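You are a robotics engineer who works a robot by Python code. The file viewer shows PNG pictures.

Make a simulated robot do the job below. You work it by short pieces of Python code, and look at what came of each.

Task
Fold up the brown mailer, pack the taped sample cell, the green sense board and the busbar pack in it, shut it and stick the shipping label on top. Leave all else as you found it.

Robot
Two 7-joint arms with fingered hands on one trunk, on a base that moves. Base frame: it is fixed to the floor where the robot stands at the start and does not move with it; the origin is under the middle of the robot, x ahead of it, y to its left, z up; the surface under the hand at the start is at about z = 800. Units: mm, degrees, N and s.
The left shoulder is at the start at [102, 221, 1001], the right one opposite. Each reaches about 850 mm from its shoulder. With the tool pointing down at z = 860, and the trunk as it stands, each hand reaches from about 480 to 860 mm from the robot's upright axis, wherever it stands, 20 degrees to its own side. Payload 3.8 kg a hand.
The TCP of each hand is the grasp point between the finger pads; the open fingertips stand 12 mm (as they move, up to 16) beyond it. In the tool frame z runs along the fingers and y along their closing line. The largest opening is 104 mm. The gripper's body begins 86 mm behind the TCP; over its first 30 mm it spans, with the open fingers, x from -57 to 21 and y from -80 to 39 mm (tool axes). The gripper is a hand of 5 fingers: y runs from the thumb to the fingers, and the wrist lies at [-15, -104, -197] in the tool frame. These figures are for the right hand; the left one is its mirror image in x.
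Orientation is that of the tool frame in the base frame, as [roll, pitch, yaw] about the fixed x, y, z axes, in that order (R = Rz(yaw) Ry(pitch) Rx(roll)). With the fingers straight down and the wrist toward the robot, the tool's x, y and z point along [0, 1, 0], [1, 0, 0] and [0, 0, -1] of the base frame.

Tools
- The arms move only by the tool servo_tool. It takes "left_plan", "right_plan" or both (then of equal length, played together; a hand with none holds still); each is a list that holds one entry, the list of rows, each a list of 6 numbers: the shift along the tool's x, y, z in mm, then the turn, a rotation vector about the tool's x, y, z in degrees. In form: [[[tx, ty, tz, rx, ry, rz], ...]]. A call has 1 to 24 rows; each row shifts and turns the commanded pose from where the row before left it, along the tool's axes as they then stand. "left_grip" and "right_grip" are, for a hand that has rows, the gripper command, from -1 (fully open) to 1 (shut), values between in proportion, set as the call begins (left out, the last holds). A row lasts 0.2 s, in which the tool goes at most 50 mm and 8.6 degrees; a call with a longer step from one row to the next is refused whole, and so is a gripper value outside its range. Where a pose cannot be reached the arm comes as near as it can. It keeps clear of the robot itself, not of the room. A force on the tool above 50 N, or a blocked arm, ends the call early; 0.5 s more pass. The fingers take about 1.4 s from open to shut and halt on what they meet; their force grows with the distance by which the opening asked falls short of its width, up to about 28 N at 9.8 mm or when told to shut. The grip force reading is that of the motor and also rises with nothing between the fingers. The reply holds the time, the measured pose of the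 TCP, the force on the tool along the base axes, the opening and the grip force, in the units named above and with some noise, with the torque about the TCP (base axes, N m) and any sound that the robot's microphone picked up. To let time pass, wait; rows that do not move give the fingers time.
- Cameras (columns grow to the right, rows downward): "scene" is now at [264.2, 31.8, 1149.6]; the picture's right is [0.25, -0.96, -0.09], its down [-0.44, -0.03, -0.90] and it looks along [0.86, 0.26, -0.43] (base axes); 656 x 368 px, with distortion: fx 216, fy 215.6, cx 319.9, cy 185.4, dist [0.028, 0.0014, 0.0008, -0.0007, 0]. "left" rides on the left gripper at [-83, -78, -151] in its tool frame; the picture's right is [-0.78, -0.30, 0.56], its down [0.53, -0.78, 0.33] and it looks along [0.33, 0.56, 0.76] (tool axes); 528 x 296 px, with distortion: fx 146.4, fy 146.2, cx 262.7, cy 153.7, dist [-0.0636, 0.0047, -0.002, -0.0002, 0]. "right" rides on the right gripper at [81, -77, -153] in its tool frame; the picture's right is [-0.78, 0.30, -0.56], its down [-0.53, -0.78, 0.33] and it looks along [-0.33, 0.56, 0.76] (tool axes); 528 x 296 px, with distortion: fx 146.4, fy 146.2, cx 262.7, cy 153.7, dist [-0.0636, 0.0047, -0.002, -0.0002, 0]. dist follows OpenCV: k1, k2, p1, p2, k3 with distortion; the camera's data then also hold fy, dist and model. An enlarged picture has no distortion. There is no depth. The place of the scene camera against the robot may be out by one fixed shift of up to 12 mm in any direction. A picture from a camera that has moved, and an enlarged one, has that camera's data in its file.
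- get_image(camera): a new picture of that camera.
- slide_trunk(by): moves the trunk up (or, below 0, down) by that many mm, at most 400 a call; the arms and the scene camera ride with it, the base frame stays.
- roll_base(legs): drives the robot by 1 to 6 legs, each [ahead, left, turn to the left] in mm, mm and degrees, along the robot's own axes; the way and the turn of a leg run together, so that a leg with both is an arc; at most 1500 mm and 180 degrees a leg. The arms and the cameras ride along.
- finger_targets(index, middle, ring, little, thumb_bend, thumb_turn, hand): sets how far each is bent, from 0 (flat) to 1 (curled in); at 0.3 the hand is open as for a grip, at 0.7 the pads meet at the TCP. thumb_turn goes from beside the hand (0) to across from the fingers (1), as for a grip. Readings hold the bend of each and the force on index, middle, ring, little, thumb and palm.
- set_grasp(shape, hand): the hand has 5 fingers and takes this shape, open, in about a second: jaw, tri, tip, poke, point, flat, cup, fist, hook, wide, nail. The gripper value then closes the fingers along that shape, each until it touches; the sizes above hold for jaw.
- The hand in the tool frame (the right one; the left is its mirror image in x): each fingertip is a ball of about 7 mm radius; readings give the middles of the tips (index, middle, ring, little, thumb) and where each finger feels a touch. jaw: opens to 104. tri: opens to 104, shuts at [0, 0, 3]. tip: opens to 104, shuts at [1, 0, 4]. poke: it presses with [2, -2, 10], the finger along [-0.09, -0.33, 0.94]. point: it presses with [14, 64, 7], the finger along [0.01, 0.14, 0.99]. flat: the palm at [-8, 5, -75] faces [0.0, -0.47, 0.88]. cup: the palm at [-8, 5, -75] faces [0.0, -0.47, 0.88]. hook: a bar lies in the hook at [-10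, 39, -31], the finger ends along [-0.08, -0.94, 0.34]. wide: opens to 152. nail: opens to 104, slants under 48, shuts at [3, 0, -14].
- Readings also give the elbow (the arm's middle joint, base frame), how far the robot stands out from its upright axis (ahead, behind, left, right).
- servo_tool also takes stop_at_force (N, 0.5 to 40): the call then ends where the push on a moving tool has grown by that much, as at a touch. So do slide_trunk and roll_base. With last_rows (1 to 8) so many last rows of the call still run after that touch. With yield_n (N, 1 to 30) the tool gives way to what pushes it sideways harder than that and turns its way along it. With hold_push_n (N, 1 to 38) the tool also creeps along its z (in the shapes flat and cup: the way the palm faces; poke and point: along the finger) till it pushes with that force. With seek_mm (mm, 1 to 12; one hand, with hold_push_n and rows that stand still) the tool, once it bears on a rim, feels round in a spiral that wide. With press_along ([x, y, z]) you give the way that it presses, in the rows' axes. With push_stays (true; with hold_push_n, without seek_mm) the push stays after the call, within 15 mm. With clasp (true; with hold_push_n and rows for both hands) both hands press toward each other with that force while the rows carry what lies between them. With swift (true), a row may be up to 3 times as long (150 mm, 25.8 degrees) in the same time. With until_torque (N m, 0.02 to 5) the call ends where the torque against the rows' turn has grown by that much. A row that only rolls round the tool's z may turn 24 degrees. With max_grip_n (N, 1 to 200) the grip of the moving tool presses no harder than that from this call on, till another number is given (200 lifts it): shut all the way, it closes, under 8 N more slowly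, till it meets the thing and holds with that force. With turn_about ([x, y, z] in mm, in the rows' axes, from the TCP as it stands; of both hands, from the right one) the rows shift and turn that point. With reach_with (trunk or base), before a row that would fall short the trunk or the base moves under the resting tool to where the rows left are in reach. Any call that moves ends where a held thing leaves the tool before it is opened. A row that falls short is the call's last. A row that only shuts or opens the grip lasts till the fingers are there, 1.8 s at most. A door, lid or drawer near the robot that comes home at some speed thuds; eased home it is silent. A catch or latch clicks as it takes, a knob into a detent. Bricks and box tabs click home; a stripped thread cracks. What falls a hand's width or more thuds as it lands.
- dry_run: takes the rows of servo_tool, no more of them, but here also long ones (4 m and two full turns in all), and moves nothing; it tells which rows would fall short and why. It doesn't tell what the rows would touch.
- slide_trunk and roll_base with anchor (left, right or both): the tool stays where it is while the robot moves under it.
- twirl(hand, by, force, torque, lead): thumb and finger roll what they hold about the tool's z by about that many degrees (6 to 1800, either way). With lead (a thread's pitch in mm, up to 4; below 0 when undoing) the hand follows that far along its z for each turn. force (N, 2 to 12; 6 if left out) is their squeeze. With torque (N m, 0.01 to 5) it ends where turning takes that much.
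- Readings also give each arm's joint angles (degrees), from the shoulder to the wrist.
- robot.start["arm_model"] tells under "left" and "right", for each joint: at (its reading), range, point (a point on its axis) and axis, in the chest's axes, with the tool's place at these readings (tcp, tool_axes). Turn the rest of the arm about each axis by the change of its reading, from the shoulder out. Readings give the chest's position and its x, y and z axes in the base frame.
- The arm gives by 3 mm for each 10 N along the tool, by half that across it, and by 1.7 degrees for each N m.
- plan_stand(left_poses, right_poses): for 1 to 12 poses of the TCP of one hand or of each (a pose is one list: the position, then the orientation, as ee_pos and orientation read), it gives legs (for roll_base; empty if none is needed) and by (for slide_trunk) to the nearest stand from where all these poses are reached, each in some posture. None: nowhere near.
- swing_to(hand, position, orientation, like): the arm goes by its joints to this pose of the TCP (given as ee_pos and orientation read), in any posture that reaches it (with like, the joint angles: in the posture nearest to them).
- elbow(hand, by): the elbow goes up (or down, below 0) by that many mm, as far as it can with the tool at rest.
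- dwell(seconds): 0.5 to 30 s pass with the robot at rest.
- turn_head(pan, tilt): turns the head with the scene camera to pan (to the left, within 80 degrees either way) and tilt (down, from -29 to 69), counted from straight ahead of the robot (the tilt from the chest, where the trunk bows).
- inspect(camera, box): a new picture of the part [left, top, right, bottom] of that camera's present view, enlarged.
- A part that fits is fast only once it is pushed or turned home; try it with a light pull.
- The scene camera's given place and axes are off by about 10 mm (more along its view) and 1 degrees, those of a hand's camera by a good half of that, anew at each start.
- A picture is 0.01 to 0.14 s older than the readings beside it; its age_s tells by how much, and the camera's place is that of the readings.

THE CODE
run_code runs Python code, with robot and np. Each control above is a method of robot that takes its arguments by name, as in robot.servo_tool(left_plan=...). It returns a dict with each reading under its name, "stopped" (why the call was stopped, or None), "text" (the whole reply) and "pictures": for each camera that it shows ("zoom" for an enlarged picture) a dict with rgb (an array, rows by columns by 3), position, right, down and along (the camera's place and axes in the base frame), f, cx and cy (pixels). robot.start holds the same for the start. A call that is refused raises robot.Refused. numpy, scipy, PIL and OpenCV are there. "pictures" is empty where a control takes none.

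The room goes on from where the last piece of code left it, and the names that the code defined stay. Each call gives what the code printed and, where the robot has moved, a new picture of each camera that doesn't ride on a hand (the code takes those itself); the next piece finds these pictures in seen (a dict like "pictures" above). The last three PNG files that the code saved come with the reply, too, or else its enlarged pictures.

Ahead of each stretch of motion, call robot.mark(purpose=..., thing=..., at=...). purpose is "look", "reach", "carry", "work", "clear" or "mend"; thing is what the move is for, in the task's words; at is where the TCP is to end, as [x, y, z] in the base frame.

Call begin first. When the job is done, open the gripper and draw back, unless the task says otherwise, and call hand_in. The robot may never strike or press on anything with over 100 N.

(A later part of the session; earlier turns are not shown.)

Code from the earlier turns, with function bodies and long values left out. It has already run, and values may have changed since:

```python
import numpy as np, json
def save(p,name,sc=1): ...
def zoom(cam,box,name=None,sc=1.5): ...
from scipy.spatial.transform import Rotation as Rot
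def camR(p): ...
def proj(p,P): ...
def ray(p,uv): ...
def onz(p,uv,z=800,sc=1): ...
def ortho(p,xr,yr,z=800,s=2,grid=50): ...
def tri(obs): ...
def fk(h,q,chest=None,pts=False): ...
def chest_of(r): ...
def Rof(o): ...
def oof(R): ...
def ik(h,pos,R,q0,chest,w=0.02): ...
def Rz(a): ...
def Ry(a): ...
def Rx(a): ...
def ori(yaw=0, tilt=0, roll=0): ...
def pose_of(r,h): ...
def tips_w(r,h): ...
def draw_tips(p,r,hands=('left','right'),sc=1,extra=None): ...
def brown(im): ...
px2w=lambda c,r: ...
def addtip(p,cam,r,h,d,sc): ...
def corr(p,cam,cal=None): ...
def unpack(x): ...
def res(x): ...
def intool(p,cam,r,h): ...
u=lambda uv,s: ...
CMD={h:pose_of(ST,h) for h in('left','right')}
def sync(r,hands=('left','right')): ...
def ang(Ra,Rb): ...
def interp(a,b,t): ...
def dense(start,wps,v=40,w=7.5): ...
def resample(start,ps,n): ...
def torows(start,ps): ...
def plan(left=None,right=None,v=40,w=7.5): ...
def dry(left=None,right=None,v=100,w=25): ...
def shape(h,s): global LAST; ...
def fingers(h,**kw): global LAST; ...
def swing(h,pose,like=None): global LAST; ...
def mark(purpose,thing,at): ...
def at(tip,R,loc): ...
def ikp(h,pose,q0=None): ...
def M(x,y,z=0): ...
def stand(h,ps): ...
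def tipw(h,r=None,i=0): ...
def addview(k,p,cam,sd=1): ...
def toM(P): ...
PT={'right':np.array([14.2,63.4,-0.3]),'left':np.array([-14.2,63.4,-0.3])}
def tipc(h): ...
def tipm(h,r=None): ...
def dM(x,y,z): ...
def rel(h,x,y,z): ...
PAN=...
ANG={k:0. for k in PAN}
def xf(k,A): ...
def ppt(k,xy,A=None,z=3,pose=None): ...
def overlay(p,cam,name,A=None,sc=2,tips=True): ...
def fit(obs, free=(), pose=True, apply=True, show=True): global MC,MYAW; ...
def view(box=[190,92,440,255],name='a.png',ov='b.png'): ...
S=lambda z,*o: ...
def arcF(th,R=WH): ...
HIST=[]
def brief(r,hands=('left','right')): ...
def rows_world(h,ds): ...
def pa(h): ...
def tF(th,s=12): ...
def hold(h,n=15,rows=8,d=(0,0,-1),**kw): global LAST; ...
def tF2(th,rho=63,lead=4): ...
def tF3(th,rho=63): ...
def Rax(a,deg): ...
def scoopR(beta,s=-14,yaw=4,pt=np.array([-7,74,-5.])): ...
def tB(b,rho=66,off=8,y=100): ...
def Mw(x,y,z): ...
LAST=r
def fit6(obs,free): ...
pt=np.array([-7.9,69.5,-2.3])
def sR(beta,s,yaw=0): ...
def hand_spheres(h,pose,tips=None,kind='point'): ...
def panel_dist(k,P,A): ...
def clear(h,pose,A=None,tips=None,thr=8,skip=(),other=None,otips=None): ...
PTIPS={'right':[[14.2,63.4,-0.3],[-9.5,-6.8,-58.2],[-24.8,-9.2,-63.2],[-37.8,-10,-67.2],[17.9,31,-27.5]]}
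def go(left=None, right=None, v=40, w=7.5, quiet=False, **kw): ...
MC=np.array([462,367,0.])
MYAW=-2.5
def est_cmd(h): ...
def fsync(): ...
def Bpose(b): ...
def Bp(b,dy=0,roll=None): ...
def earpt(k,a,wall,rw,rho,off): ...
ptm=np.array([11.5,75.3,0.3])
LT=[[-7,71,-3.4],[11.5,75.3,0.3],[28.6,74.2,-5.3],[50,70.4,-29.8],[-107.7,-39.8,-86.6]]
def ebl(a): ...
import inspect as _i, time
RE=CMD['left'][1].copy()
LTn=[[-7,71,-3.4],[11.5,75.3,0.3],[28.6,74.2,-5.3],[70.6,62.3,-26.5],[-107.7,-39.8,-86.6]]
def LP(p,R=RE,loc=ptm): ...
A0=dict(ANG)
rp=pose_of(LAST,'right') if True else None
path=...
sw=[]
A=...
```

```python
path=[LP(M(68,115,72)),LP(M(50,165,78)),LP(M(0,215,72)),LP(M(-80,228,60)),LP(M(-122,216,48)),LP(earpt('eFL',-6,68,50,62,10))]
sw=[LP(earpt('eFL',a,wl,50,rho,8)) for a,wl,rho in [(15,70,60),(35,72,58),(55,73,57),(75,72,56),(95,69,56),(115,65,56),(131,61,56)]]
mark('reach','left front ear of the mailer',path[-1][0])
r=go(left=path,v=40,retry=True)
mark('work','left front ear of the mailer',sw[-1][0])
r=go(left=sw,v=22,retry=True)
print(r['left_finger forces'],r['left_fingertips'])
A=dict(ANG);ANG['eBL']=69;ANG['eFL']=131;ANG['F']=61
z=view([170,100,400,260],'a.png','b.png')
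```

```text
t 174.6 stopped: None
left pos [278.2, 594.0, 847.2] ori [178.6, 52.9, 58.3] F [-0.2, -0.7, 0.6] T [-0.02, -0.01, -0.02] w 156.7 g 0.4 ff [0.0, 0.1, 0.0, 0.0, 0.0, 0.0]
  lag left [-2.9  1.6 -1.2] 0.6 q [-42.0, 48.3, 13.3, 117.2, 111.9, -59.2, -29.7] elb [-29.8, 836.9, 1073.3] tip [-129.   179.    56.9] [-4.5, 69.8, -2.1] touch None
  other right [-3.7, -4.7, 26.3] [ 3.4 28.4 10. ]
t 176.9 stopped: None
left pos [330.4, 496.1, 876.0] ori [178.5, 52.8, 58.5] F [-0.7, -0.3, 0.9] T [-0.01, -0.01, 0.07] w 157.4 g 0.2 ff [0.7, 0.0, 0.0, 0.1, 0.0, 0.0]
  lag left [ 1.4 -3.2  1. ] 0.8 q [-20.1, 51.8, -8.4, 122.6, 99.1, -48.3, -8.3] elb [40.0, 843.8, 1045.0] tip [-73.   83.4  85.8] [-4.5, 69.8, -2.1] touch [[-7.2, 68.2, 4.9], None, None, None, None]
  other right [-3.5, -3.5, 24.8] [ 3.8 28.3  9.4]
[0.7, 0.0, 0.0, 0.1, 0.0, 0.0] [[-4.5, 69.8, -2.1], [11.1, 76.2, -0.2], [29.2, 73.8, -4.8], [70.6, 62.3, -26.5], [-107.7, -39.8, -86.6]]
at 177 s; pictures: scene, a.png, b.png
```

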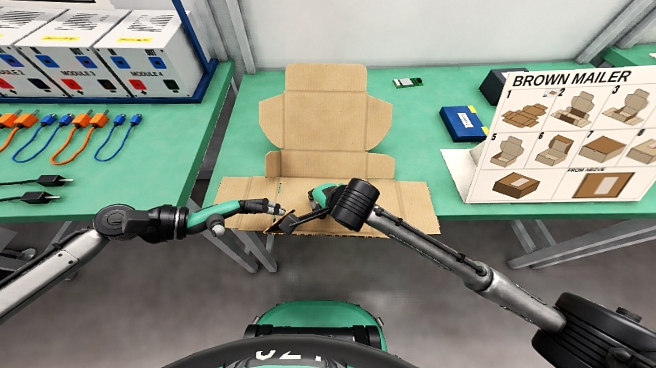

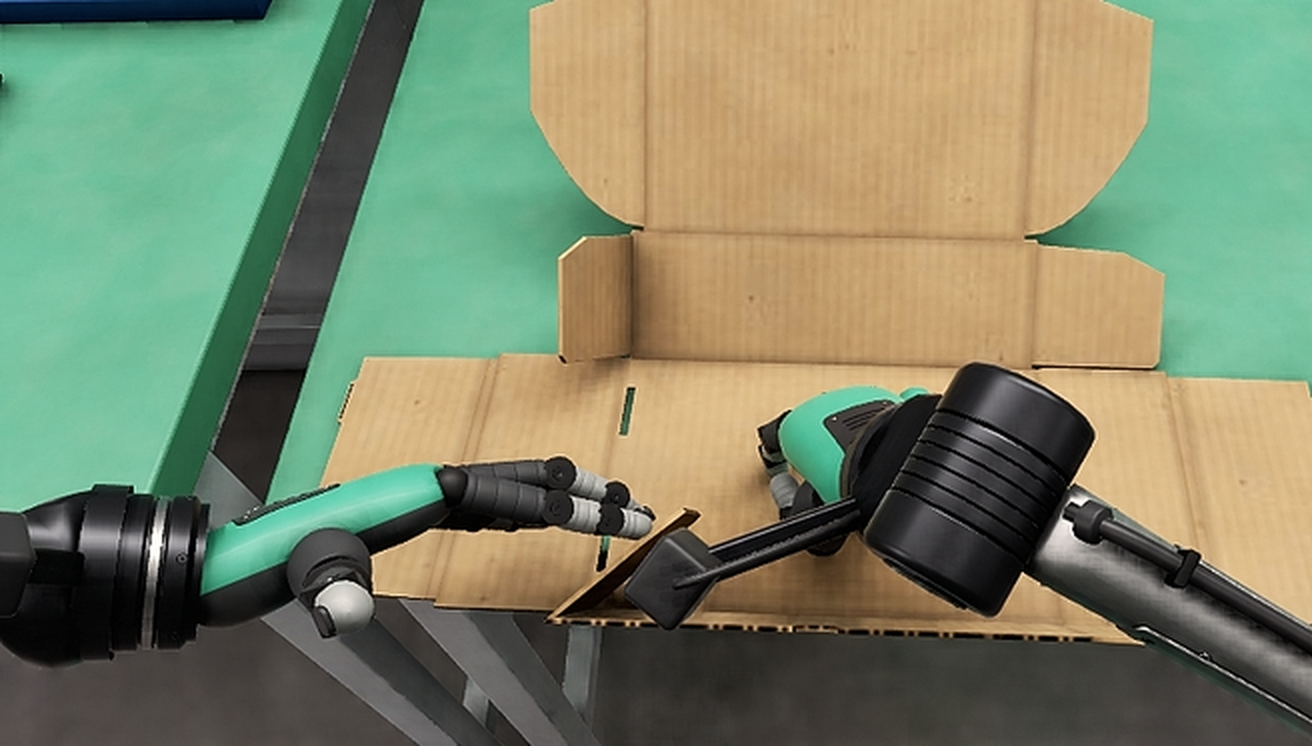

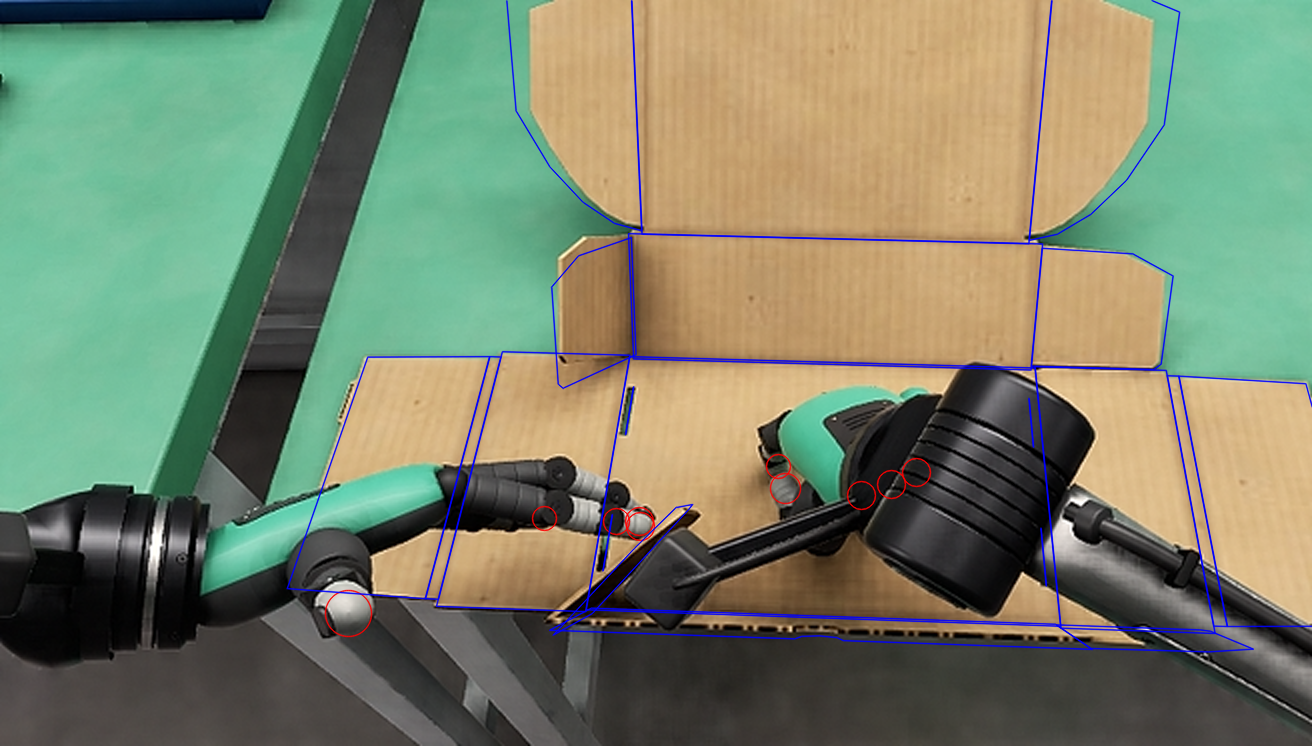

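```python
obs=S(z,('eBL',(88.3,200),(562,360)),('eBL',(142.6,200),(560,260)),('eBL',(155.1,175),(584,237)),
 ('eBR',(142.6,-200),(1164,273)),('eBR',(155.1,-175),(1128,253)),('dR',(228.6,-183),(1148,122)),('dR',(287.6,-183),(1152,20)),('dL',(228.6,183),(531,108)),('dL',(287.6,183),(530,8)),
 ('AL',(83.3,204),(502,354)),('IL',(76.3,286.5),(365,357)),('AR',(83.3,-204),(1166,372)),('AR',(-83.3,-124.5),(1060,626)),('AL',(-83.3,204),(437,606)),
 ('F',(-159.6,122),(550,619)),('eFL',(-142.6,200),(695,513)))
print(fit(obs,free=('B','lid','eBL','F','eFL')))
print(MC,MYAW,ANG)
for r_ in HIST:
    for h in ('left','right'):
        if r_.get(h+'_shape') in ('wide','flat','cup','hook'): print(h,r_[h+'_shape'],r_[h+'_bend'],r_[h+'_fingertips'])
seen_=set()
for r_ in HIST:
    for h in ('left','right'):
        k=(h,r_.get(h+'_shape'),tuple(np.round(r_.get(h+'_bend',[0]),1)))
        if k not in seen_ and max(r_.get(h+'_finger forces',[0]))<0.4: seen_.add(k); print(h,r_.get(h+'_shape'),r_.get(h+'_bend'),r_.get(h+'_width'),r_.get(h+'_fingertips'))
```

```text
pose [459.  372.6  -2. ] {'B': np.float64(42.0), 'lid': np.float64(-1.3), 'eBL': np.float64(70.9), 'F': np.float64(65.0), 'eFL': np.float64(138.8)} res [-0.4  0.3 -0.1  0.   1.   0.1  1.6 -0.5 -1.3 -1.8 -0.3  1.5  1.5  0.1 -0.   2.4 -0.2  0.6 -0.3 -1.7  1.2  0.  -0.5 -1.9  0.3  0.4 -0.5  0.1  0.2 -0.6 -1.5  0.8]
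None
[459.  372.6   0. ] -2.0130781099501287 {'base': 0.0, 'F': np.float64(64.96727404060387), 'B': np.float64(42.02449033466482), 'lid': np.float64(-1.2561300340067036), 'tuck': 0.0, 'eFL': np.float64(138.79600833515474), 'eBL': np.float64(70.9213167862384), 'AL': 0.0, 'SL': 0.0, 'IL': 0.0, 'dL': 0.0, 'eFR': 0.0, 'eBR': 0.0, 'AR': 0.0, 'SR': 0.0, 'IR': 0.0, 'dR': 0.0}
right point [0.29, 1.0, 1.0, 1.0, 0.98, 0.87] 0.0 [[13.7, 63.0, -0.6], [-9.5, -6.8, -58.2], [-24.8, -9.2, -63.2], [-37.8, -10.0, -67.2], [17.9, 31.0, -27.5]]
right point [0.2, 1.0, 1.0, 1.0, 0.98, 0.87] 0.0 [[12.5, 74.2, -5.5], [-9.5, -6.8, -58.2], [-24.8, -9.2, -63.2], [-37.8, -10.0, -67.2], [17.9, 31.0, -27.5]]
left point [0.29, 1.0, 1.0, 1.0, 0.98, 0.87] 96.1 [[-14.4, 62.7, 0.1], [10.4, -7.0, -57.8], [25.3, -10.0, -63.1], [37.5, -10.1, -67.0], [-18.3, 31.2, -27.7]]
left fingers [0.3, 0.3, 0.3, 0.37, 1.0, 0.61] 27.7 [[-6.1, 58.8, 3.2], [10.5, 59.2, 4.0], [27.0, 60.4, -0.7], [44.1, 51.5, -17.0], [-18.3, 31.2, -27.7]]
right fingers [0.19, 1.0, 1.0, 1.0, 0.98, 0.87] 34.4 [[7.7, 74.1, -5.6], [-9.5, -6.8, -58.2], [-24.8, -9.2, -63.2], [-37.8, -10.0, -67.2], [17.9, 31.0, -27.5]]
left fingers [0.33, 0.32, 0.3, 0.32, 1.0, 0.61] 27.6 [[-0.7, 54.9, 3.9], [10.3, 55.2, 3.8], [28.3, 59.9, 1.4], [44.1, 55.0, -17.8], [-18.6, 31.4, -27.0]]
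left fingers [0.31, 0.35, 0.3, 0.31, 1.0, 0.61] 27.5 [[-6.5, 59.6, 2.5], [8.5, 51.7, 4.6], [27.5, 60.1, 0.2], [43.6, 57.0, -18.8], [-17.8, 29.8, -27.1]]
left fingers [0.21, 0.2, 0.2, 0.22, 0.14, 0.04] 155.8 [[-8.3, 69.9, -2.0], [11.7, 75.3, 0.2], [28.6, 74.2, -5.3], [48.4, 62.6, -23.8], [-107.7, -39.8, -86.6]]
right jaw [0.54, 0.54, 0.54, 0.54, 0.53, 1.0] 42.1 [[5.9, 28.3, 3.9], [-11.1, 28.3, 3.5], [-27.0, 28.9, 0.3], [-43.2, 29.8, -12.1], [0.0, -29.5, 3.2]]
left fingers [0.2, 0.2, 0.2, 0.11, 0.14, 0.04] 156.1 [[-7.7, 71.0, -3.4], [11.7, 75.3, 0.2], [28.6, 74.2, -5.3], [49.8, 70.4, -29.8], [-107.7, -39.8, -86.6]]
right jaw [0.39, 0.38, 0.38, 0.41, 0.39, 0.99] 81.2 [[6.1, 48.2, 3.9], [-11.9, 49.6, 3.4], [-26.7, 48.3, -0.3], [-42.0, 45.8, -13.4], [0.5, -49.2, 3.8]]
at 177 s; pictures: none, as the robot has not moved
```

```python
def eframe(k,a,w):
    A=dict(ANG); A[k]=a; A[k[1]]=w
    sx=1 if k[1]=='B' else -1; sy=1 if k[2]=='L' else -1
    f=lambda rw,rho,z=1.5: ppt(k,(sx*(82.3+rw),sy*(122+rho)),A,z=z)
    o=f(0,0); return o,f(1,0)-o,f(0,1)-o,f(0,0,2.5)-o,A
def epinch(k,a,w,rw,rho,gam,back=0,a_ori=None):
    o,ew,er,n,A=eframe(k,a,w); P=o+rw*ew+rho*er
    if a_ori is not None: _,ew,er,n,_=eframe(k,a_ori,w)
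    g=np.radians(gam); zt=-(np.cos(g)*ew+np.sin(g)*er); R=np.c_[np.cross(n,zt),n,zt]
    return (P-zt*(3+back),R),A
def jawtips(h,op):
    s=1 if h=='right' else -1; y=op/2+7.3
    return [[s*6,y,3.5],[-s*11,y,3.8],[-s*27,y+.7,0],[-s*43,y-1 if op>60 else y+2,-12-7*max(0,op-70)/34],[0,-y-.7,3]]
rp=pose_of(LAST,'right')
ANG['eFL']=71; ANG['F']=67
pre,_=epinch('eBL',86,42,48,58,44,back=75,a_ori=98); gp,_=epinch('eBL',86,42,48,58,44,a_ori=98)
for nm,p,op in [('pre',pre,104),('gp',gp,80)]:
    print(nm,toM(p[0]),oof(p[1]),clear('left',p,ANG,jawtips('left',op),thr=14,other=rp,otips=PTIPS['right']),ikp('left',p))
arc=[]
for s in np.linspace(0,1,6):
    p,A=epinch('eBL',88+30*s,42+48*s,48,58,44-27*s,a_ori=98+20*s); arc.append(p)
    print(round(s,1),toM(p[0]),oof(p[1]),clear('left',p,A,jawtips('left',3),thr=14,other=rp,otips=PTIPS['right'],skip=('eBL',)),ikp('left',p))
```

```text
Traceback (most recent call last):
  File "code86", line 19, in <module>
    print(nm,toM(p[0]),oof(p[1]),clear('left',p,ANG,jawtips('left',op),thr=14,other=rp,otips=PTIPS['right']),ikp('left',p))
                       ~~~^^^^^^
  File "code10", line 17, in oof
    def oof(R): return Rot.from_matrix(R).as_euler('xyz',degrees=True)
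                       ~~~~~~~~~~~~~~~^^^
ValueError: Expected `matrix` to have shape (3, 3) or (N, 3, 3), got (1, 9)
at 177 s; pictures: none, as the robot has not moved
```

```python
def eframe(k,a,w):
    A=dict(ANG); A[k]=a; A[k[1]]=w
    sx=1 if k[1]=='B' else -1; sy=1 if k[2]=='L' else -1
    f=lambda rw,rho,z=1.5: np.ravel(ppt(k,(sx*(82.3+rw),sy*(122+rho)),A,z=z))
    o=f(0,0); return o,f(1,0)-o,f(0,1)-o,f(0,0,2.5)-o,A
pre,_=epinch('eBL',86,42,48,58,44,back=75,a_ori=98); gp,_=epinch('eBL',86,42,48,58,44,a_ori=98)
for nm,p,op in [('pre',pre,104),('gp',gp,80)]:
    print(nm,toM(p[0]),oof(p[1]),clear('left',p,ANG,jawtips('left',op),thr=14,other=rp,otips=PTIPS['right']),ikp('left',p))
arc=[]
for s in np.linspace(0,1,6):
    p,A=epinch('eBL',88+30*s,42+48*s,48,58,44-27*s,a_ori=98+20*s); arc.append(p)
    print(round(s,1),toM(p[0]),oof(p[1]),clear('left',p,A,jawtips('left',3),thr=14,other=rp,otips=PTIPS['right'],skip=('eBL',)),ikp('left',p))
```

```text
left [548. 488. 953.] q [ 52.  27. -39.  86.  75. -92. -46.] err 0.0 0.0 elb [ 298.  731. 1063.] wr [ 571.  573. 1159.]
pre [ 85.  118.5 154. ] [-174.1    3.7    3.7] {} [ 52.3  27.5 -38.9  85.6  75.3 -92.3 -45.8]
left [543. 495. 879.] q [ 46.  28. -40.  83.  72. -86. -52.] err 0.0 0.0 elb [ 277.  733. 1039.] wr [ 566.  581. 1084.]
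gp [ 79.5 125.8  79.6] [-174.1    3.7    3.7] {'eBL:thumb': 13, 'eBL:thtip': 13} [ 45.5  27.9 -40.1  82.7  72.3 -85.6 -52. ]
left [543. 493. 879.] q [ 46.  28. -40.  83.  72. -86. -52.] err 0.0 0.0 elb [ 277.  732. 1039.] wr [ 565.  579. 1084.]
0.0 [ 79.4 123.7  79.7] [-174.1    3.7    3.7] {} [ 45.6  27.7 -40.3  82.7  72.2 -85.5 -51.8]
left [530. 488. 877.] q [ 42.  30. -41.  92.  67. -82. -45.] err 0.0 0.0 elb [ 260.  745. 1031.] wr [ 532.  567. 1086.]
0.2 [ 66.8 117.6  78. ] [-172.6   -0.8    7.3] {} [ 41.6  30.5 -40.6  92.2  66.7 -81.7 -44.9]
left [518. 482. 873.] q [ 37.  33. -41. 100.  60. -78. -38.] err 0.0 0.0 elb [ 242.  754. 1021.] wr [ 498.  557. 1083.]
0.4 [ 55.2 111.5  74. ] [-172.3   -5.3   11.4] {} [ 37.1  32.5 -40.6 100.2  60.  -77.9 -38.4]
left [508. 476. 867.] q [ 32.  34. -40. 107.  52. -74. -32.] err 0.0 0.0 elb [ 222.  761. 1011.] wr [ 466.  549. 1075.]
0.6 [ 45.1 105.5  68.1] [-173.4   -9.6   15.9] {} [ 31.9  33.9 -40.1 106.9  52.2 -73.9 -32.3]
left [499. 471. 860.] q [ 26.  34. -39. 112.  44. -69. -27.] err 0.0 0.0 elb [199. 763. 999.] wr [ 436.  544. 1062.]
0.8 [36.7 99.8 60.7] [-176.   -13.6   20.7] {'B:t3': 10, 'lid:f3': 7, 'lid:t3': 7, 'dL:t3': 12} [ 25.9  34.5 -39.  112.2  43.8 -69.4 -27.1]
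left [493. 466. 851.] q [ 19.  34. -37. 116.  35. -64. -23.] err 0.0 0.0 elb [171. 762. 986.] wr [ 408.  541. 1044.]
1.0 [30.3 94.4 52.4] [-180.  -17.   26.] {'B:f2': 13, 'B:t2': 12, 'B:f3': 13, 'B:t3': 4, 'lid:f2': 10, 'lid:t2': 10, 'lid:f3': -1, 'lid:t3': -1, 'dL:t3': 10, 'hand:cam': 13} [ 18.9  33.9 -37.1 116.1  34.9 -64.2 -23.2]
at 177 s; pictures: none, as the robot has not moved
```

```python
from scipy.spatial.transform import Slerp
def slerp(R0,R1,s): return Slerp([0,1],Rot.from_matrix([R0,R1]))([s])[0].as_matrix()
pre,_=epinch('eBL',86,42,48,61,44,back=62,a_ori=100); gp,_=epinch('eBL',86,42,48,61,44,a_ori=100)
w1=LP(M(-52,130,74)); w2=LP(M(-55,175,100),slerp(RE,pre[1],0.15)); w3=(M(5,175,150),slerp(RE,pre[1],0.6))
for p in [w2,w3,pre]:
    print(toM(p[0]),clear('left',p,ANG,LTn,thr=15,other=rp,otips=PTIPS['right']))
print(clear('left',pre,ANG,jawtips('left',104),thr=15,other=rp,otips=PTIPS['right']))
d=dry(left=[w1,w2,w3,pre,gp])
if 'every row' in d['text']:
    mark('reach','left back ear of the mailer',gp[0])
    r=go(left=[w1,w2,w3,pre],v=40,retry=True)
    shape('left','jaw')
    z=view([170,60,400,230],'a.png','b.png')
```

```text
[-120.   214.5  104.3] {}
[  5. 175. 150.] {}
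[ 82.2 118.4 143.2] {}
{}
every row is in reach
left fingertips at the last pose, as now bent (base frame): [[544.0, 428.0, 874.0], [560.0, 423.0, 870.0], [578.0, 426.0, 874.0], [619.0, 439.0, 894.0], [438.0, 515.0, 978.0]]
t 180.6 stopped: None
left pos [546.7, 488.0, 942.2] ori [-172.3, 3.7, 5.3] F [-0.2, 0.5, -0.1] T [0.01, 0.02, -0.01] w 157.1 g 0.1 ff [0.1, 0.2, 0.1, 0.0, 0.0, 0.0]
  lag left [ 1.4 -0.   0. ] 0.3 q [53.9, 29.7, -43.9, 86.1, 76.4, -89.0, -43.5] elb [302.1, 739.4, 1070.9] tip [ 84.1  48.7 136.7] [-4.5, 69.8, -2.1] touch None
  other right [-2.9, -3.3, 25.8] [ 3.8 28.5 10. ]
left jaw [[-6.2, 58.7, 3.0], [11.0, 58.6, 4.2], [28.5, 59.8, -0.9], [48.0, 56.4, -18.1], [-6.1, -60.7, 1.7]] [0.3, 0.3, 0.29, 0.3, 0.23, 0.91]
at 182 s; pictures: scene, a.png, b.png
```

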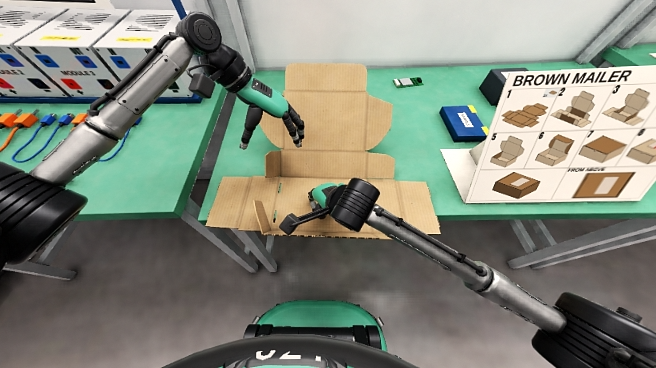

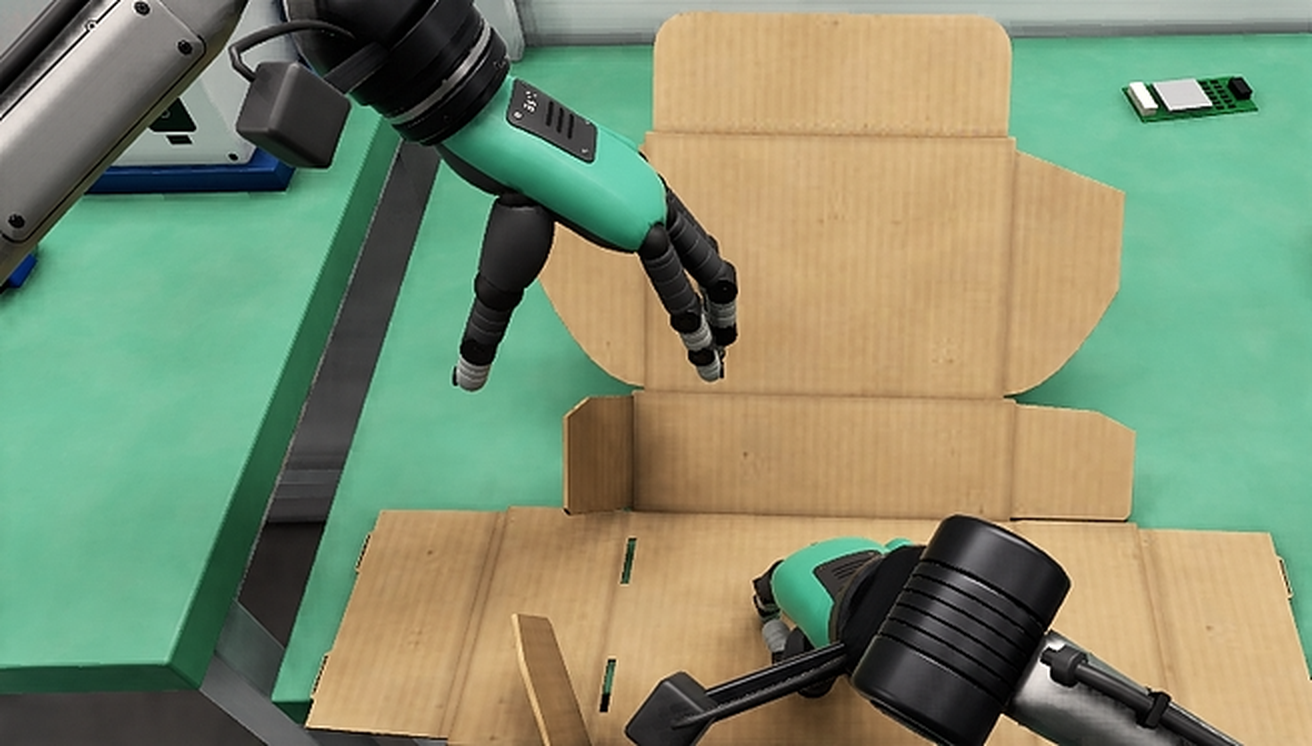

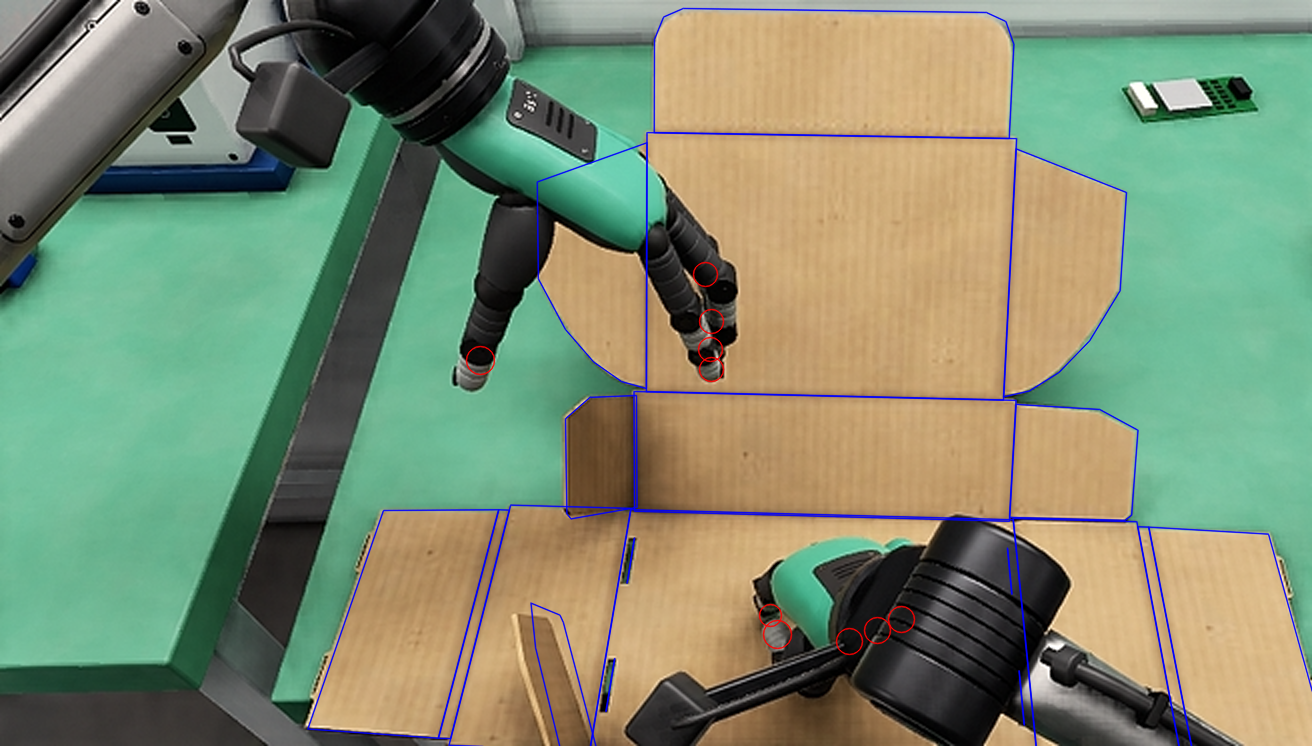

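```python
r=go(left=[gp],v=25,left_grip=-0.5)
r=robot.servo_tool(left_plan=[[[0,0,0,0,0,0]]],left_grip=1,max_grip_n=6); LAST=r; HIST.append(r); brief(r)
print(r['left_finger forces'],r['left_fingertips'],r['left_touch'])
z=view([200,90,380,220],'a.png','b.png')
```

```text
t 182.6 stopped: None
left pos [542.0, 497.2, 878.5] ori [-172.3, 3.8, 5.4] F [-0.1, -0.1, 0.2] T [-0.04, 0.01, -0.01] w 76.3 g 0.0 ff [0.0, 0.0, 0.0, 0.0, 0.0, 0.1]
  lag left [ 1.2  1.5 -2.3] 0.4 q [48.1, 30.5, -45.1, 83.8, 74.2, -83.2, -48.6] elb [282.7, 743.0, 1049.6] tip [79.2 57.8 73. ] [-5.2, 46.7, 4.4] touch None
  other right [-3.7, -3.6, 25.4] [ 3.7 28.4 10. ]
t 185.7 stopped: None
left pos [542.5, 497.0, 878.3] ori [-172.3, 3.8, 5.4] F [-0.1, -0.9, 0.2] T [-0.04, -0.04, -0.12] w 4.9 g 6.0 ff [0.3, 0.8, 3.1, 0.0, 3.2, 0.0]
right pos [409.0, 366.0, 814.7] ori [-174.2, 0.1, 109.8] F [-3.6, -4.2, 24.0] T [0.86, -1.43, -0.1] w 95.9 g 0.1 ff [24.8, 0.1, 0.1, 0.0, 0.0, 0.1]
[0.3, 0.8, 3.1, 0.0, 3.2, 0.0] [[-5.9, 2.5, 3.1], [11.5, 7.6, 2.7], [26.6, 8.9, 0.9], [43.2, 4.0, -11.2], [0.1, -12.7, 3.8]] [[-4.2, -2.9, 4.2], [12.2, 1.4, 4.8], [29.5, 6.2, 2.3], None, [-2.4, -8.0, 1.6]]
at 186 s; pictures: scene, a.png, b.png
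```

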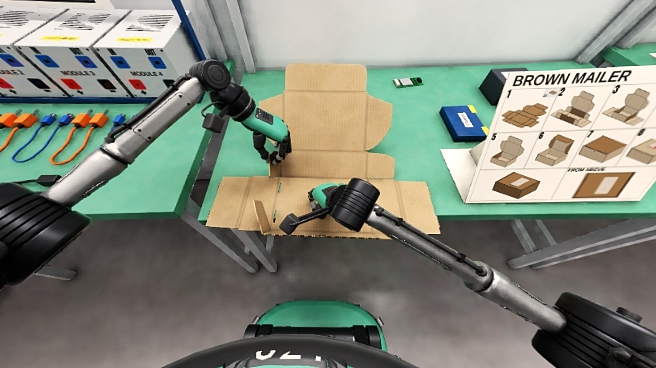

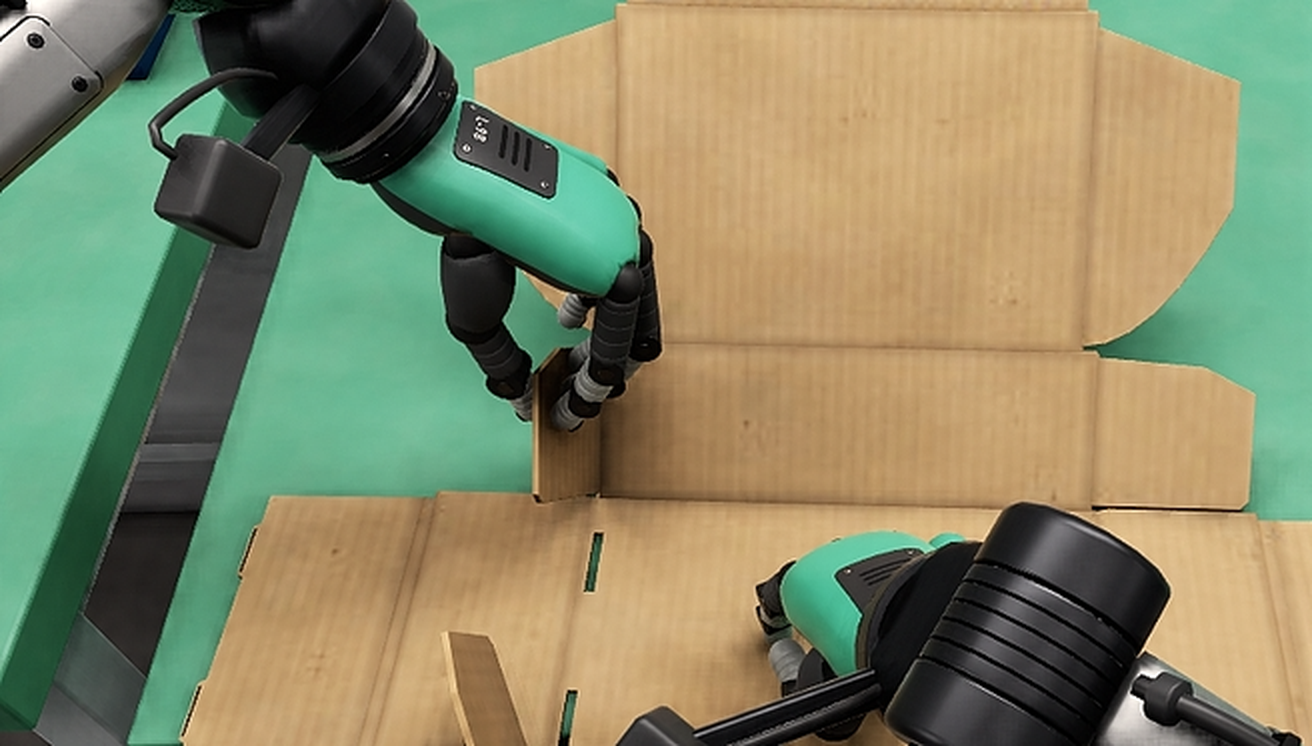

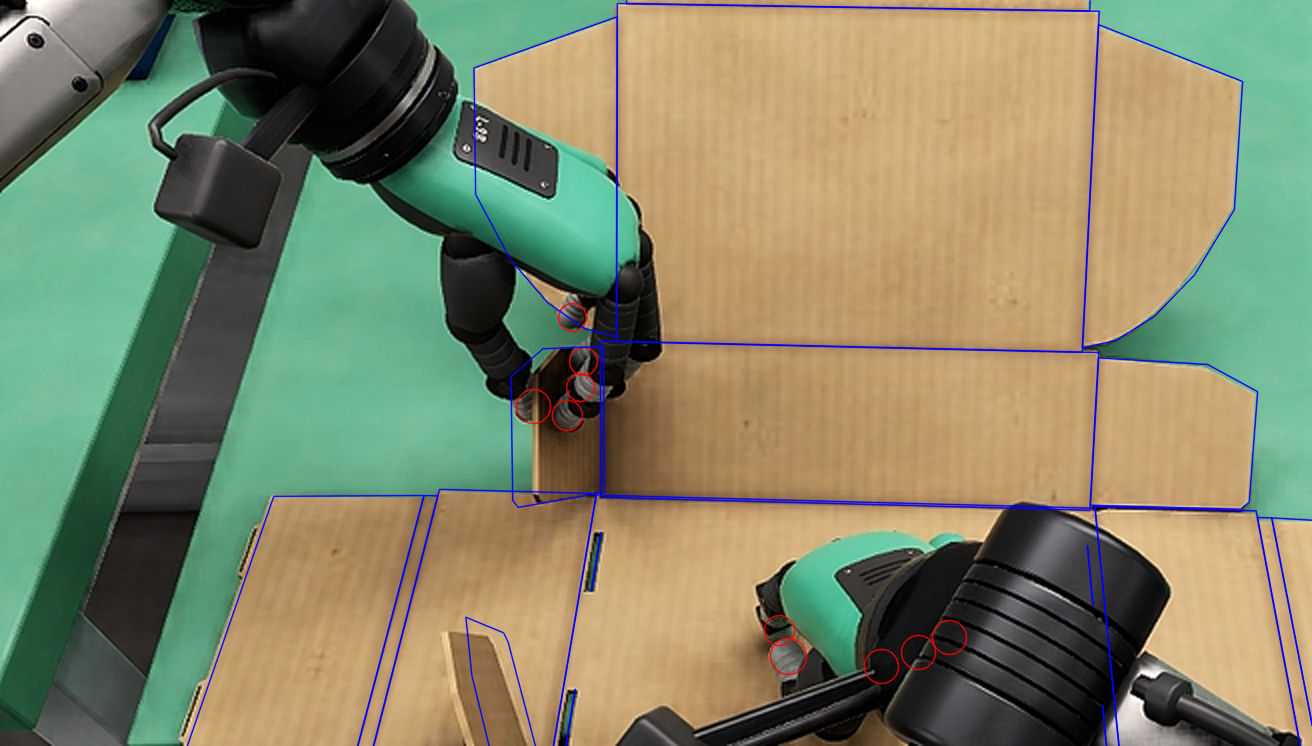

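```python
arc=[]
for s in np.linspace(0,1,7)[1:]:
    p,A=epinch('eBL',86+27*s,42+46*s,48,61,44-25*s,a_ori=100+8*s); arc.append(p)
print(toM(p[0]),clear('left',p,A,jawtips('left',3),thr=20,other=rp,otips=PTIPS['right'],skip=('eBL',)))
mark('work','back wall of the mailer',arc[-1][0])
r=go(left=arc,v=10,w=4,retry=True)
print(r['left_finger forces'],r['left_fingertips'],r['left_touch'])
ANG['B']=88;ANG['eBL']=113;ANG['lid']=0;ANG['eFL']=64;ANG['F']=65
z=view([170,40,420,260],'a.png','b.png')
```

```text
[27.  97.9 54.3] {'B:f3': 19, 'B:t3': 10, 'lid:f3': 9, 'lid:t3': 9, 'dL:t3': 16}
t 188.8 stopped: None
left pos [490.1, 470.5, 853.1] ori [-178.9, -17.4, 15.8] F [-0.8, 0.2, 2.8] T [0.04, 0.02, 0.04] w 2.2 g 6.1 ff [3.8, 0.1, 0.0, 0.4, 5.0, 0.0]
  lag left [ 0.7  1.  -0.2] 0.5 q [27.7, 42.1, -45.5, 114.7, 47.5, -59.0, -29.4] elb [198.6, 796.1, 1023.5] tip [41.5 30.3 52.7] [-5.9, 3.5, 3.6] touch [[-6.2, -2.6, 3.8], None, None, [42.5, -3.2, -10.4], [0.3, -4.6, 2.5]]
  other right [-4.2, -3.7, 24.8] [ 3.3 28.3 10. ]
[3.8, 0.1, 0.0, 0.4, 5.0, 0.0] [[-5.9, 3.5, 3.6], [10.4, 4.6, 4.5], [27.7, 6.4, -0.2], [42.8, 2.4, -11.4], [0.3, -10.5, 2.1]] [[-6.2, -2.6, 3.8], None, None, [42.5, -3.2, -10.4], [0.3, -4.6, 2.5]]
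at 189 s; pictures: scene, a.png, b.png
```

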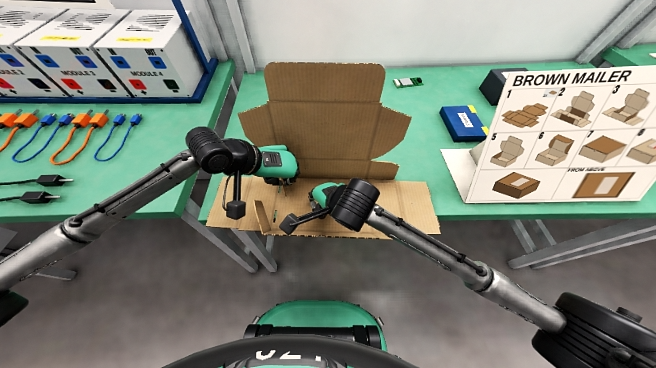

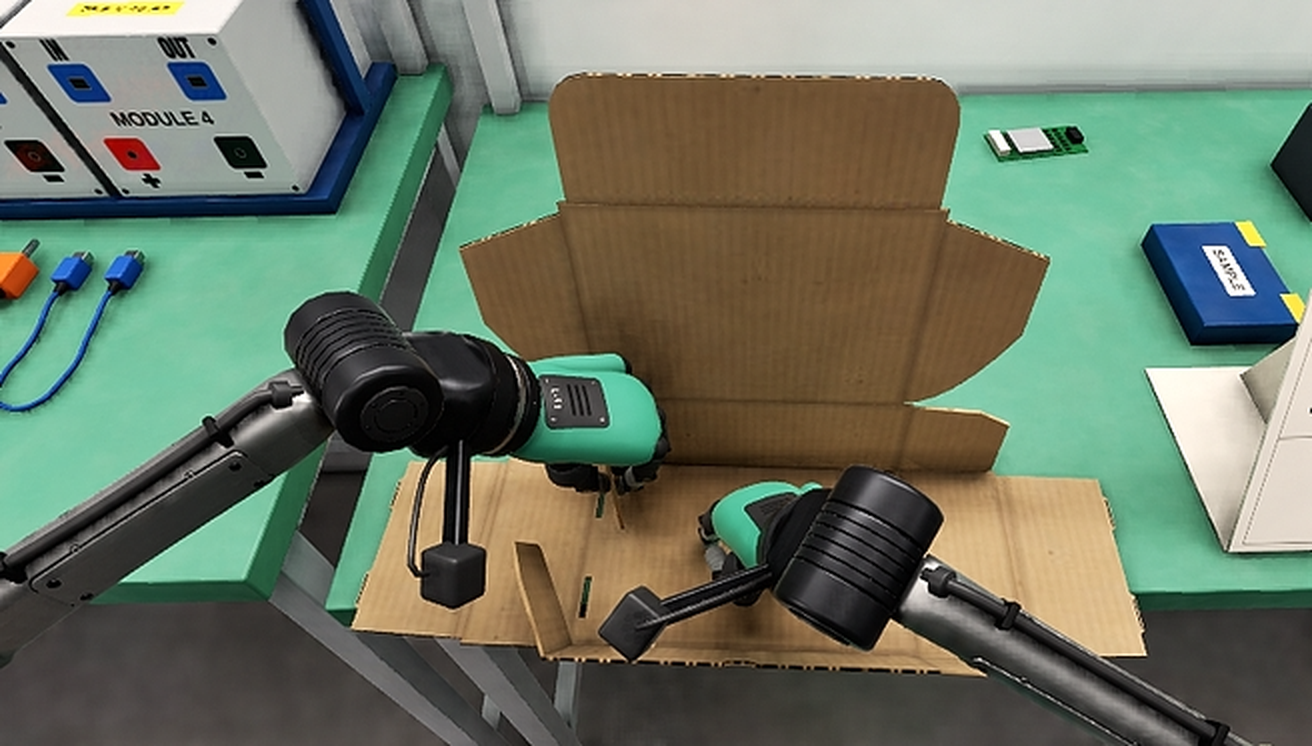

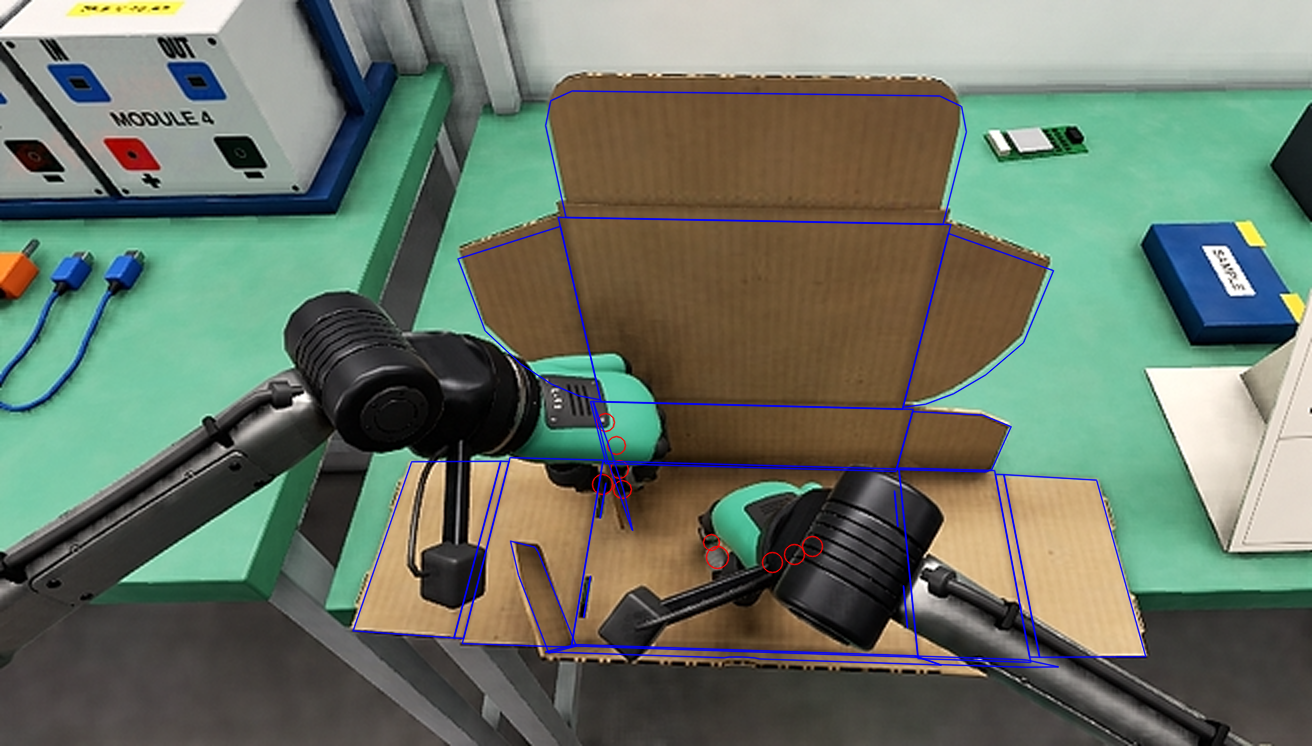

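```python
z=view([250,170,390,250],'a.png','b.png')
```

```text
at 189 s; pictures: a.png, b.png
```

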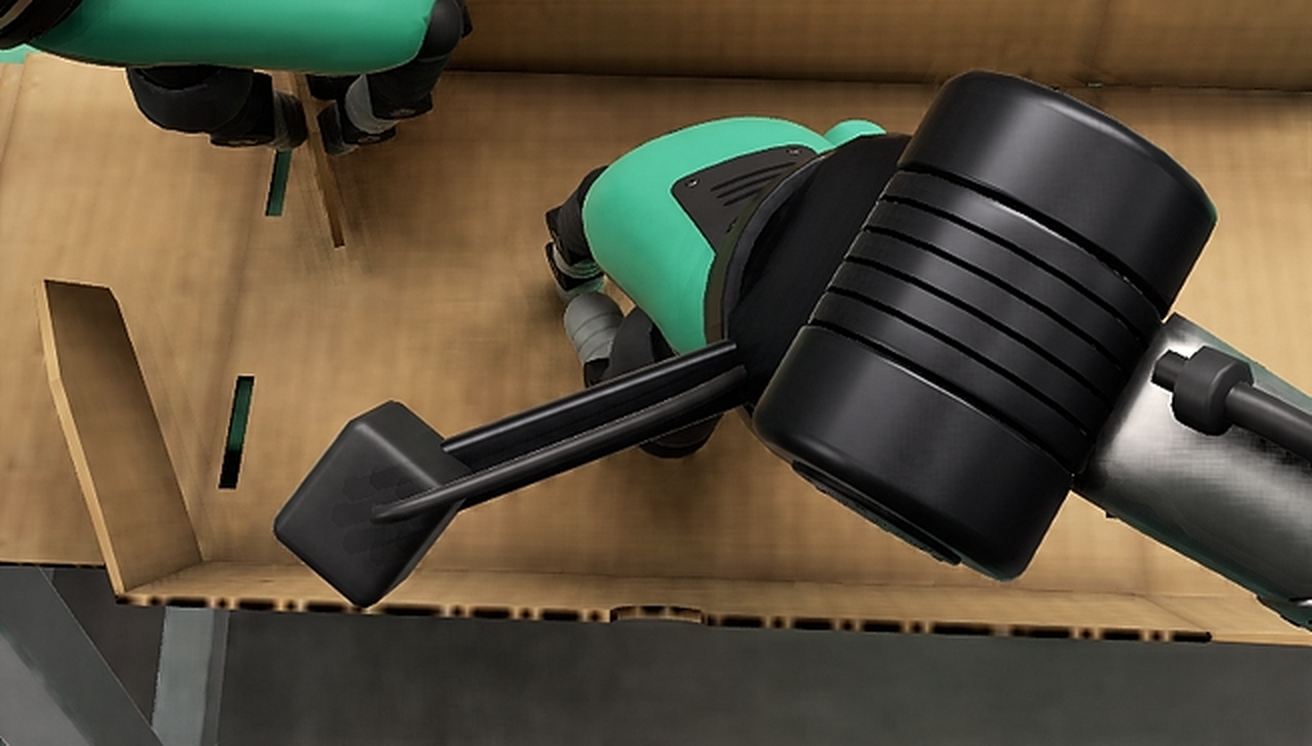

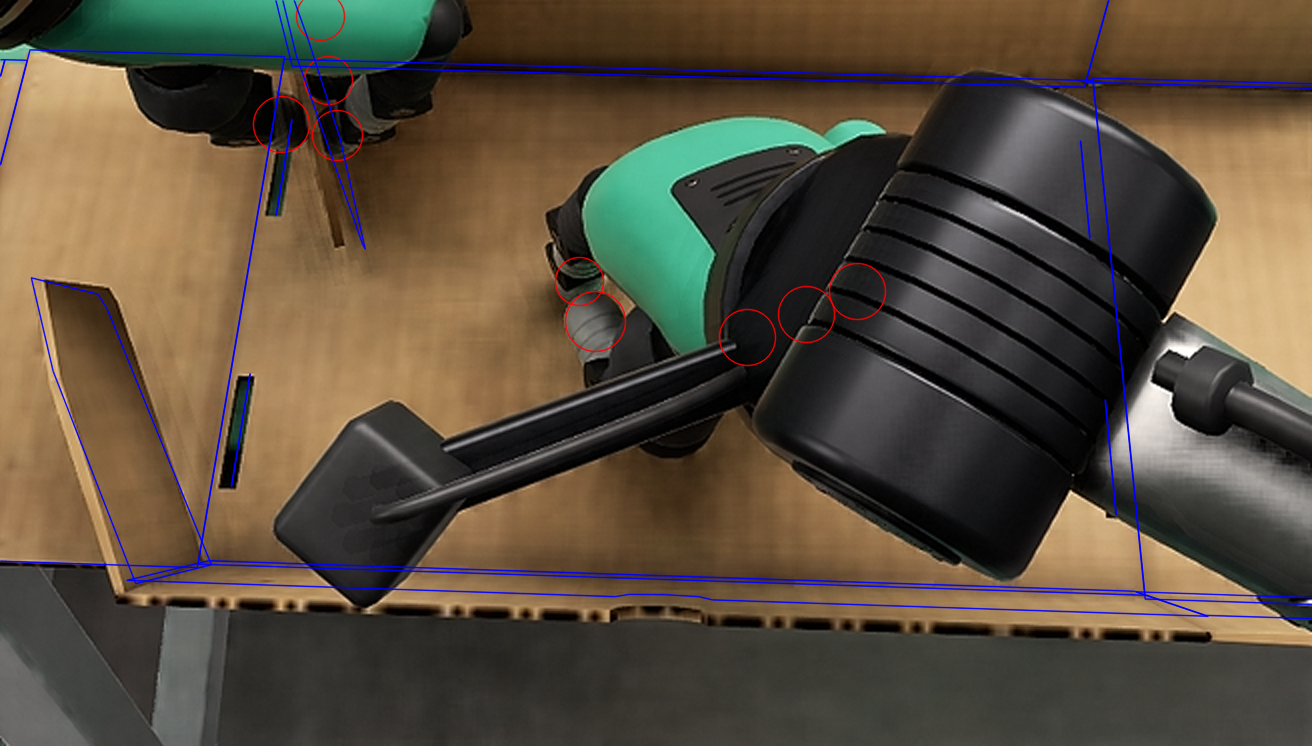

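```python
ANG['F']=61.5; ANG['eFL']=66
p,A=epinch('eBL',124,91,48,61,19,a_ori=116)
print(toM(p[0]),clear('left',p,A,jawtips('left',3),thr=20,other=rp,otips=PTIPS['right'],skip=('eBL',)))
mark('work','hold the mailer down by its left back ear',p[0])
r=robot.servo_tool(left_plan=[[[0,0,0,0,0,0]]*3],left_grip=1,max_grip_n=200); LAST=r; HIST.append(r); brief(r,('left',))
Rl=CMD['left'][1]
r=robot.servo_tool(left_plan=[[[0,0,0,0,0,0]]*6],hold_push_n=12,press_along=list(Rl.T@np.array([0,0,-1.])),push_stays=True); LAST=r; HIST.append(r); brief(r)
print(r['text'])
z=view([170,40,420,260],'a.png','b.png')
```

```text
[30.  87.5 51.4] {'B:f2': 15, 'B:t2': 13, 'B:f3': 15, 'B:t3': 5, 'lid:f2': 11, 'lid:t2': 11, 'lid:f3': 0, 'lid:t3': 0, 'lid:palm': 18, 'dL:t3': 16, 'hand:cam': 9}
t 189.7 stopped: None
left pos [490.3, 470.2, 852.8] ori [-178.8, -17.3, 15.6] F [-0.2, -0.4, 1.6] T [-0.02, 0.03, -0.04] w 0.0 g 28.0 ff [16.7, 5.1, 0.6, 1.7, 23.7, 0.0]
t 191.3 stopped: None
left pos [487.5, 467.4, 847.7] ori [-179.1, -17.5, 15.8] F [-7.1, -0.4, 9.6] T [0.02, -0.03, 0.05] w 0.0 g 28.7 ff [19.9, 5.4, 0.5, 0.3, 27.2, 0.0]
right pos [407.9, 367.2, 815.1] ori [-174.2, 0.2, 109.8] F [-3.0, -3.5, 24.2] T [0.9, -1.42, -0.08] w 0.0 g 0.2 ff [24.2, 0.0, 0.0, 0.0, 0.1, 0.0]
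clock: 191.3
left_ee_pos: [487.5, 467.4, 847.7]
left_orientation: [-179.1, -17.5, 15.8]
left_contact_force: [-7.1, -0.4, 9.6]
left_mean force: [-5.26, -1.55, 7.47]
left_still pressing with: 12
left_torque: [0.02, -0.03, 0.05]
left_width: 0.0
left_gripper_force: 28.7
left_shape: jaw
left_bend: [0.71, 0.71, 0.72, 0.72, 0.68, 1.0]
left_finger forces: [19.9, 5.4, 0.5, 0.3, 27.2, 0.0]
left_fingertips: [[-5.9, 3.1, 3.8], [10.3, 2.9, 1.8], [27.5, 2.4, -2.1], [41.5, 1.2, -12.0], [-1.0, -8.1, 1.9]]
left_touch: [[-6.8, 0.7, 3.9], [9.9, -2.6, 2.3], [27.1, -4.1, -1.5], [42.3, -4.8, -11.6], [-1.2, -4.0, 2.8]]
left_joint angles: [27.1, 41.9, -45.9, 114.2, 46.9, -58.0, -29.6]
left_elbow: [193.3, 793.2, 1020.0]
right_ee_pos: [407.9, 367.2, 815.1]
right_orientation: [-174.2, 0.2, 109.8]
right_contact_force: [-3.0, -3.5, 24.2]
right_mean force: [-2.26, -2.89, 24.0]
right_still pressing with: 25
right_torque: [0.9, -1.42, -0.08]
right_width: 0.0
right_gripper_force: 0.2
right_shape: point
right_bend: [0.28, 1.0, 1.0, 1.0, 0.99, 0.87]
right_finger forces: [24.2, 0.0, 0.0, 0.0, 0.1, 0.0]
right_fingertips: [[14.1, 63.4, 0.6], [-9.9, -7.1, -57.7], [-24.6, -9.0, -62.3], [-37.1, -10.2, -67.2], [18.3, 30.9, -26.5]]
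right_touch: [[15.6, 69.0, 4.8], -, -, -, -]
right_joint angles: [19.7, 30.4, -54.5, 120.6, 10.5, -79.3, 41.5]
right_elbow: [167.9, 46.1, 973.3]
left joints allow a turn about the tool's z of: [190.0, -100.0]
trunk travel left (down, up): [-298.0, 158.0]
robot x, y, heading: [55.9, 399.1, -0.5]
stands out: [483.0, 365.0, 477.0, 415.0]
chest position: [38.4, 393.4, 1225.2]
chest axes: [[0.9979, -0.0069, -0.0642], [0.0069, 1.0, 0.0008], [0.0642, -0.0012, 0.9979]]
head pan, tilt: [0.1, 52.0]
at 191 s; pictures: scene, a.png, b.png
```

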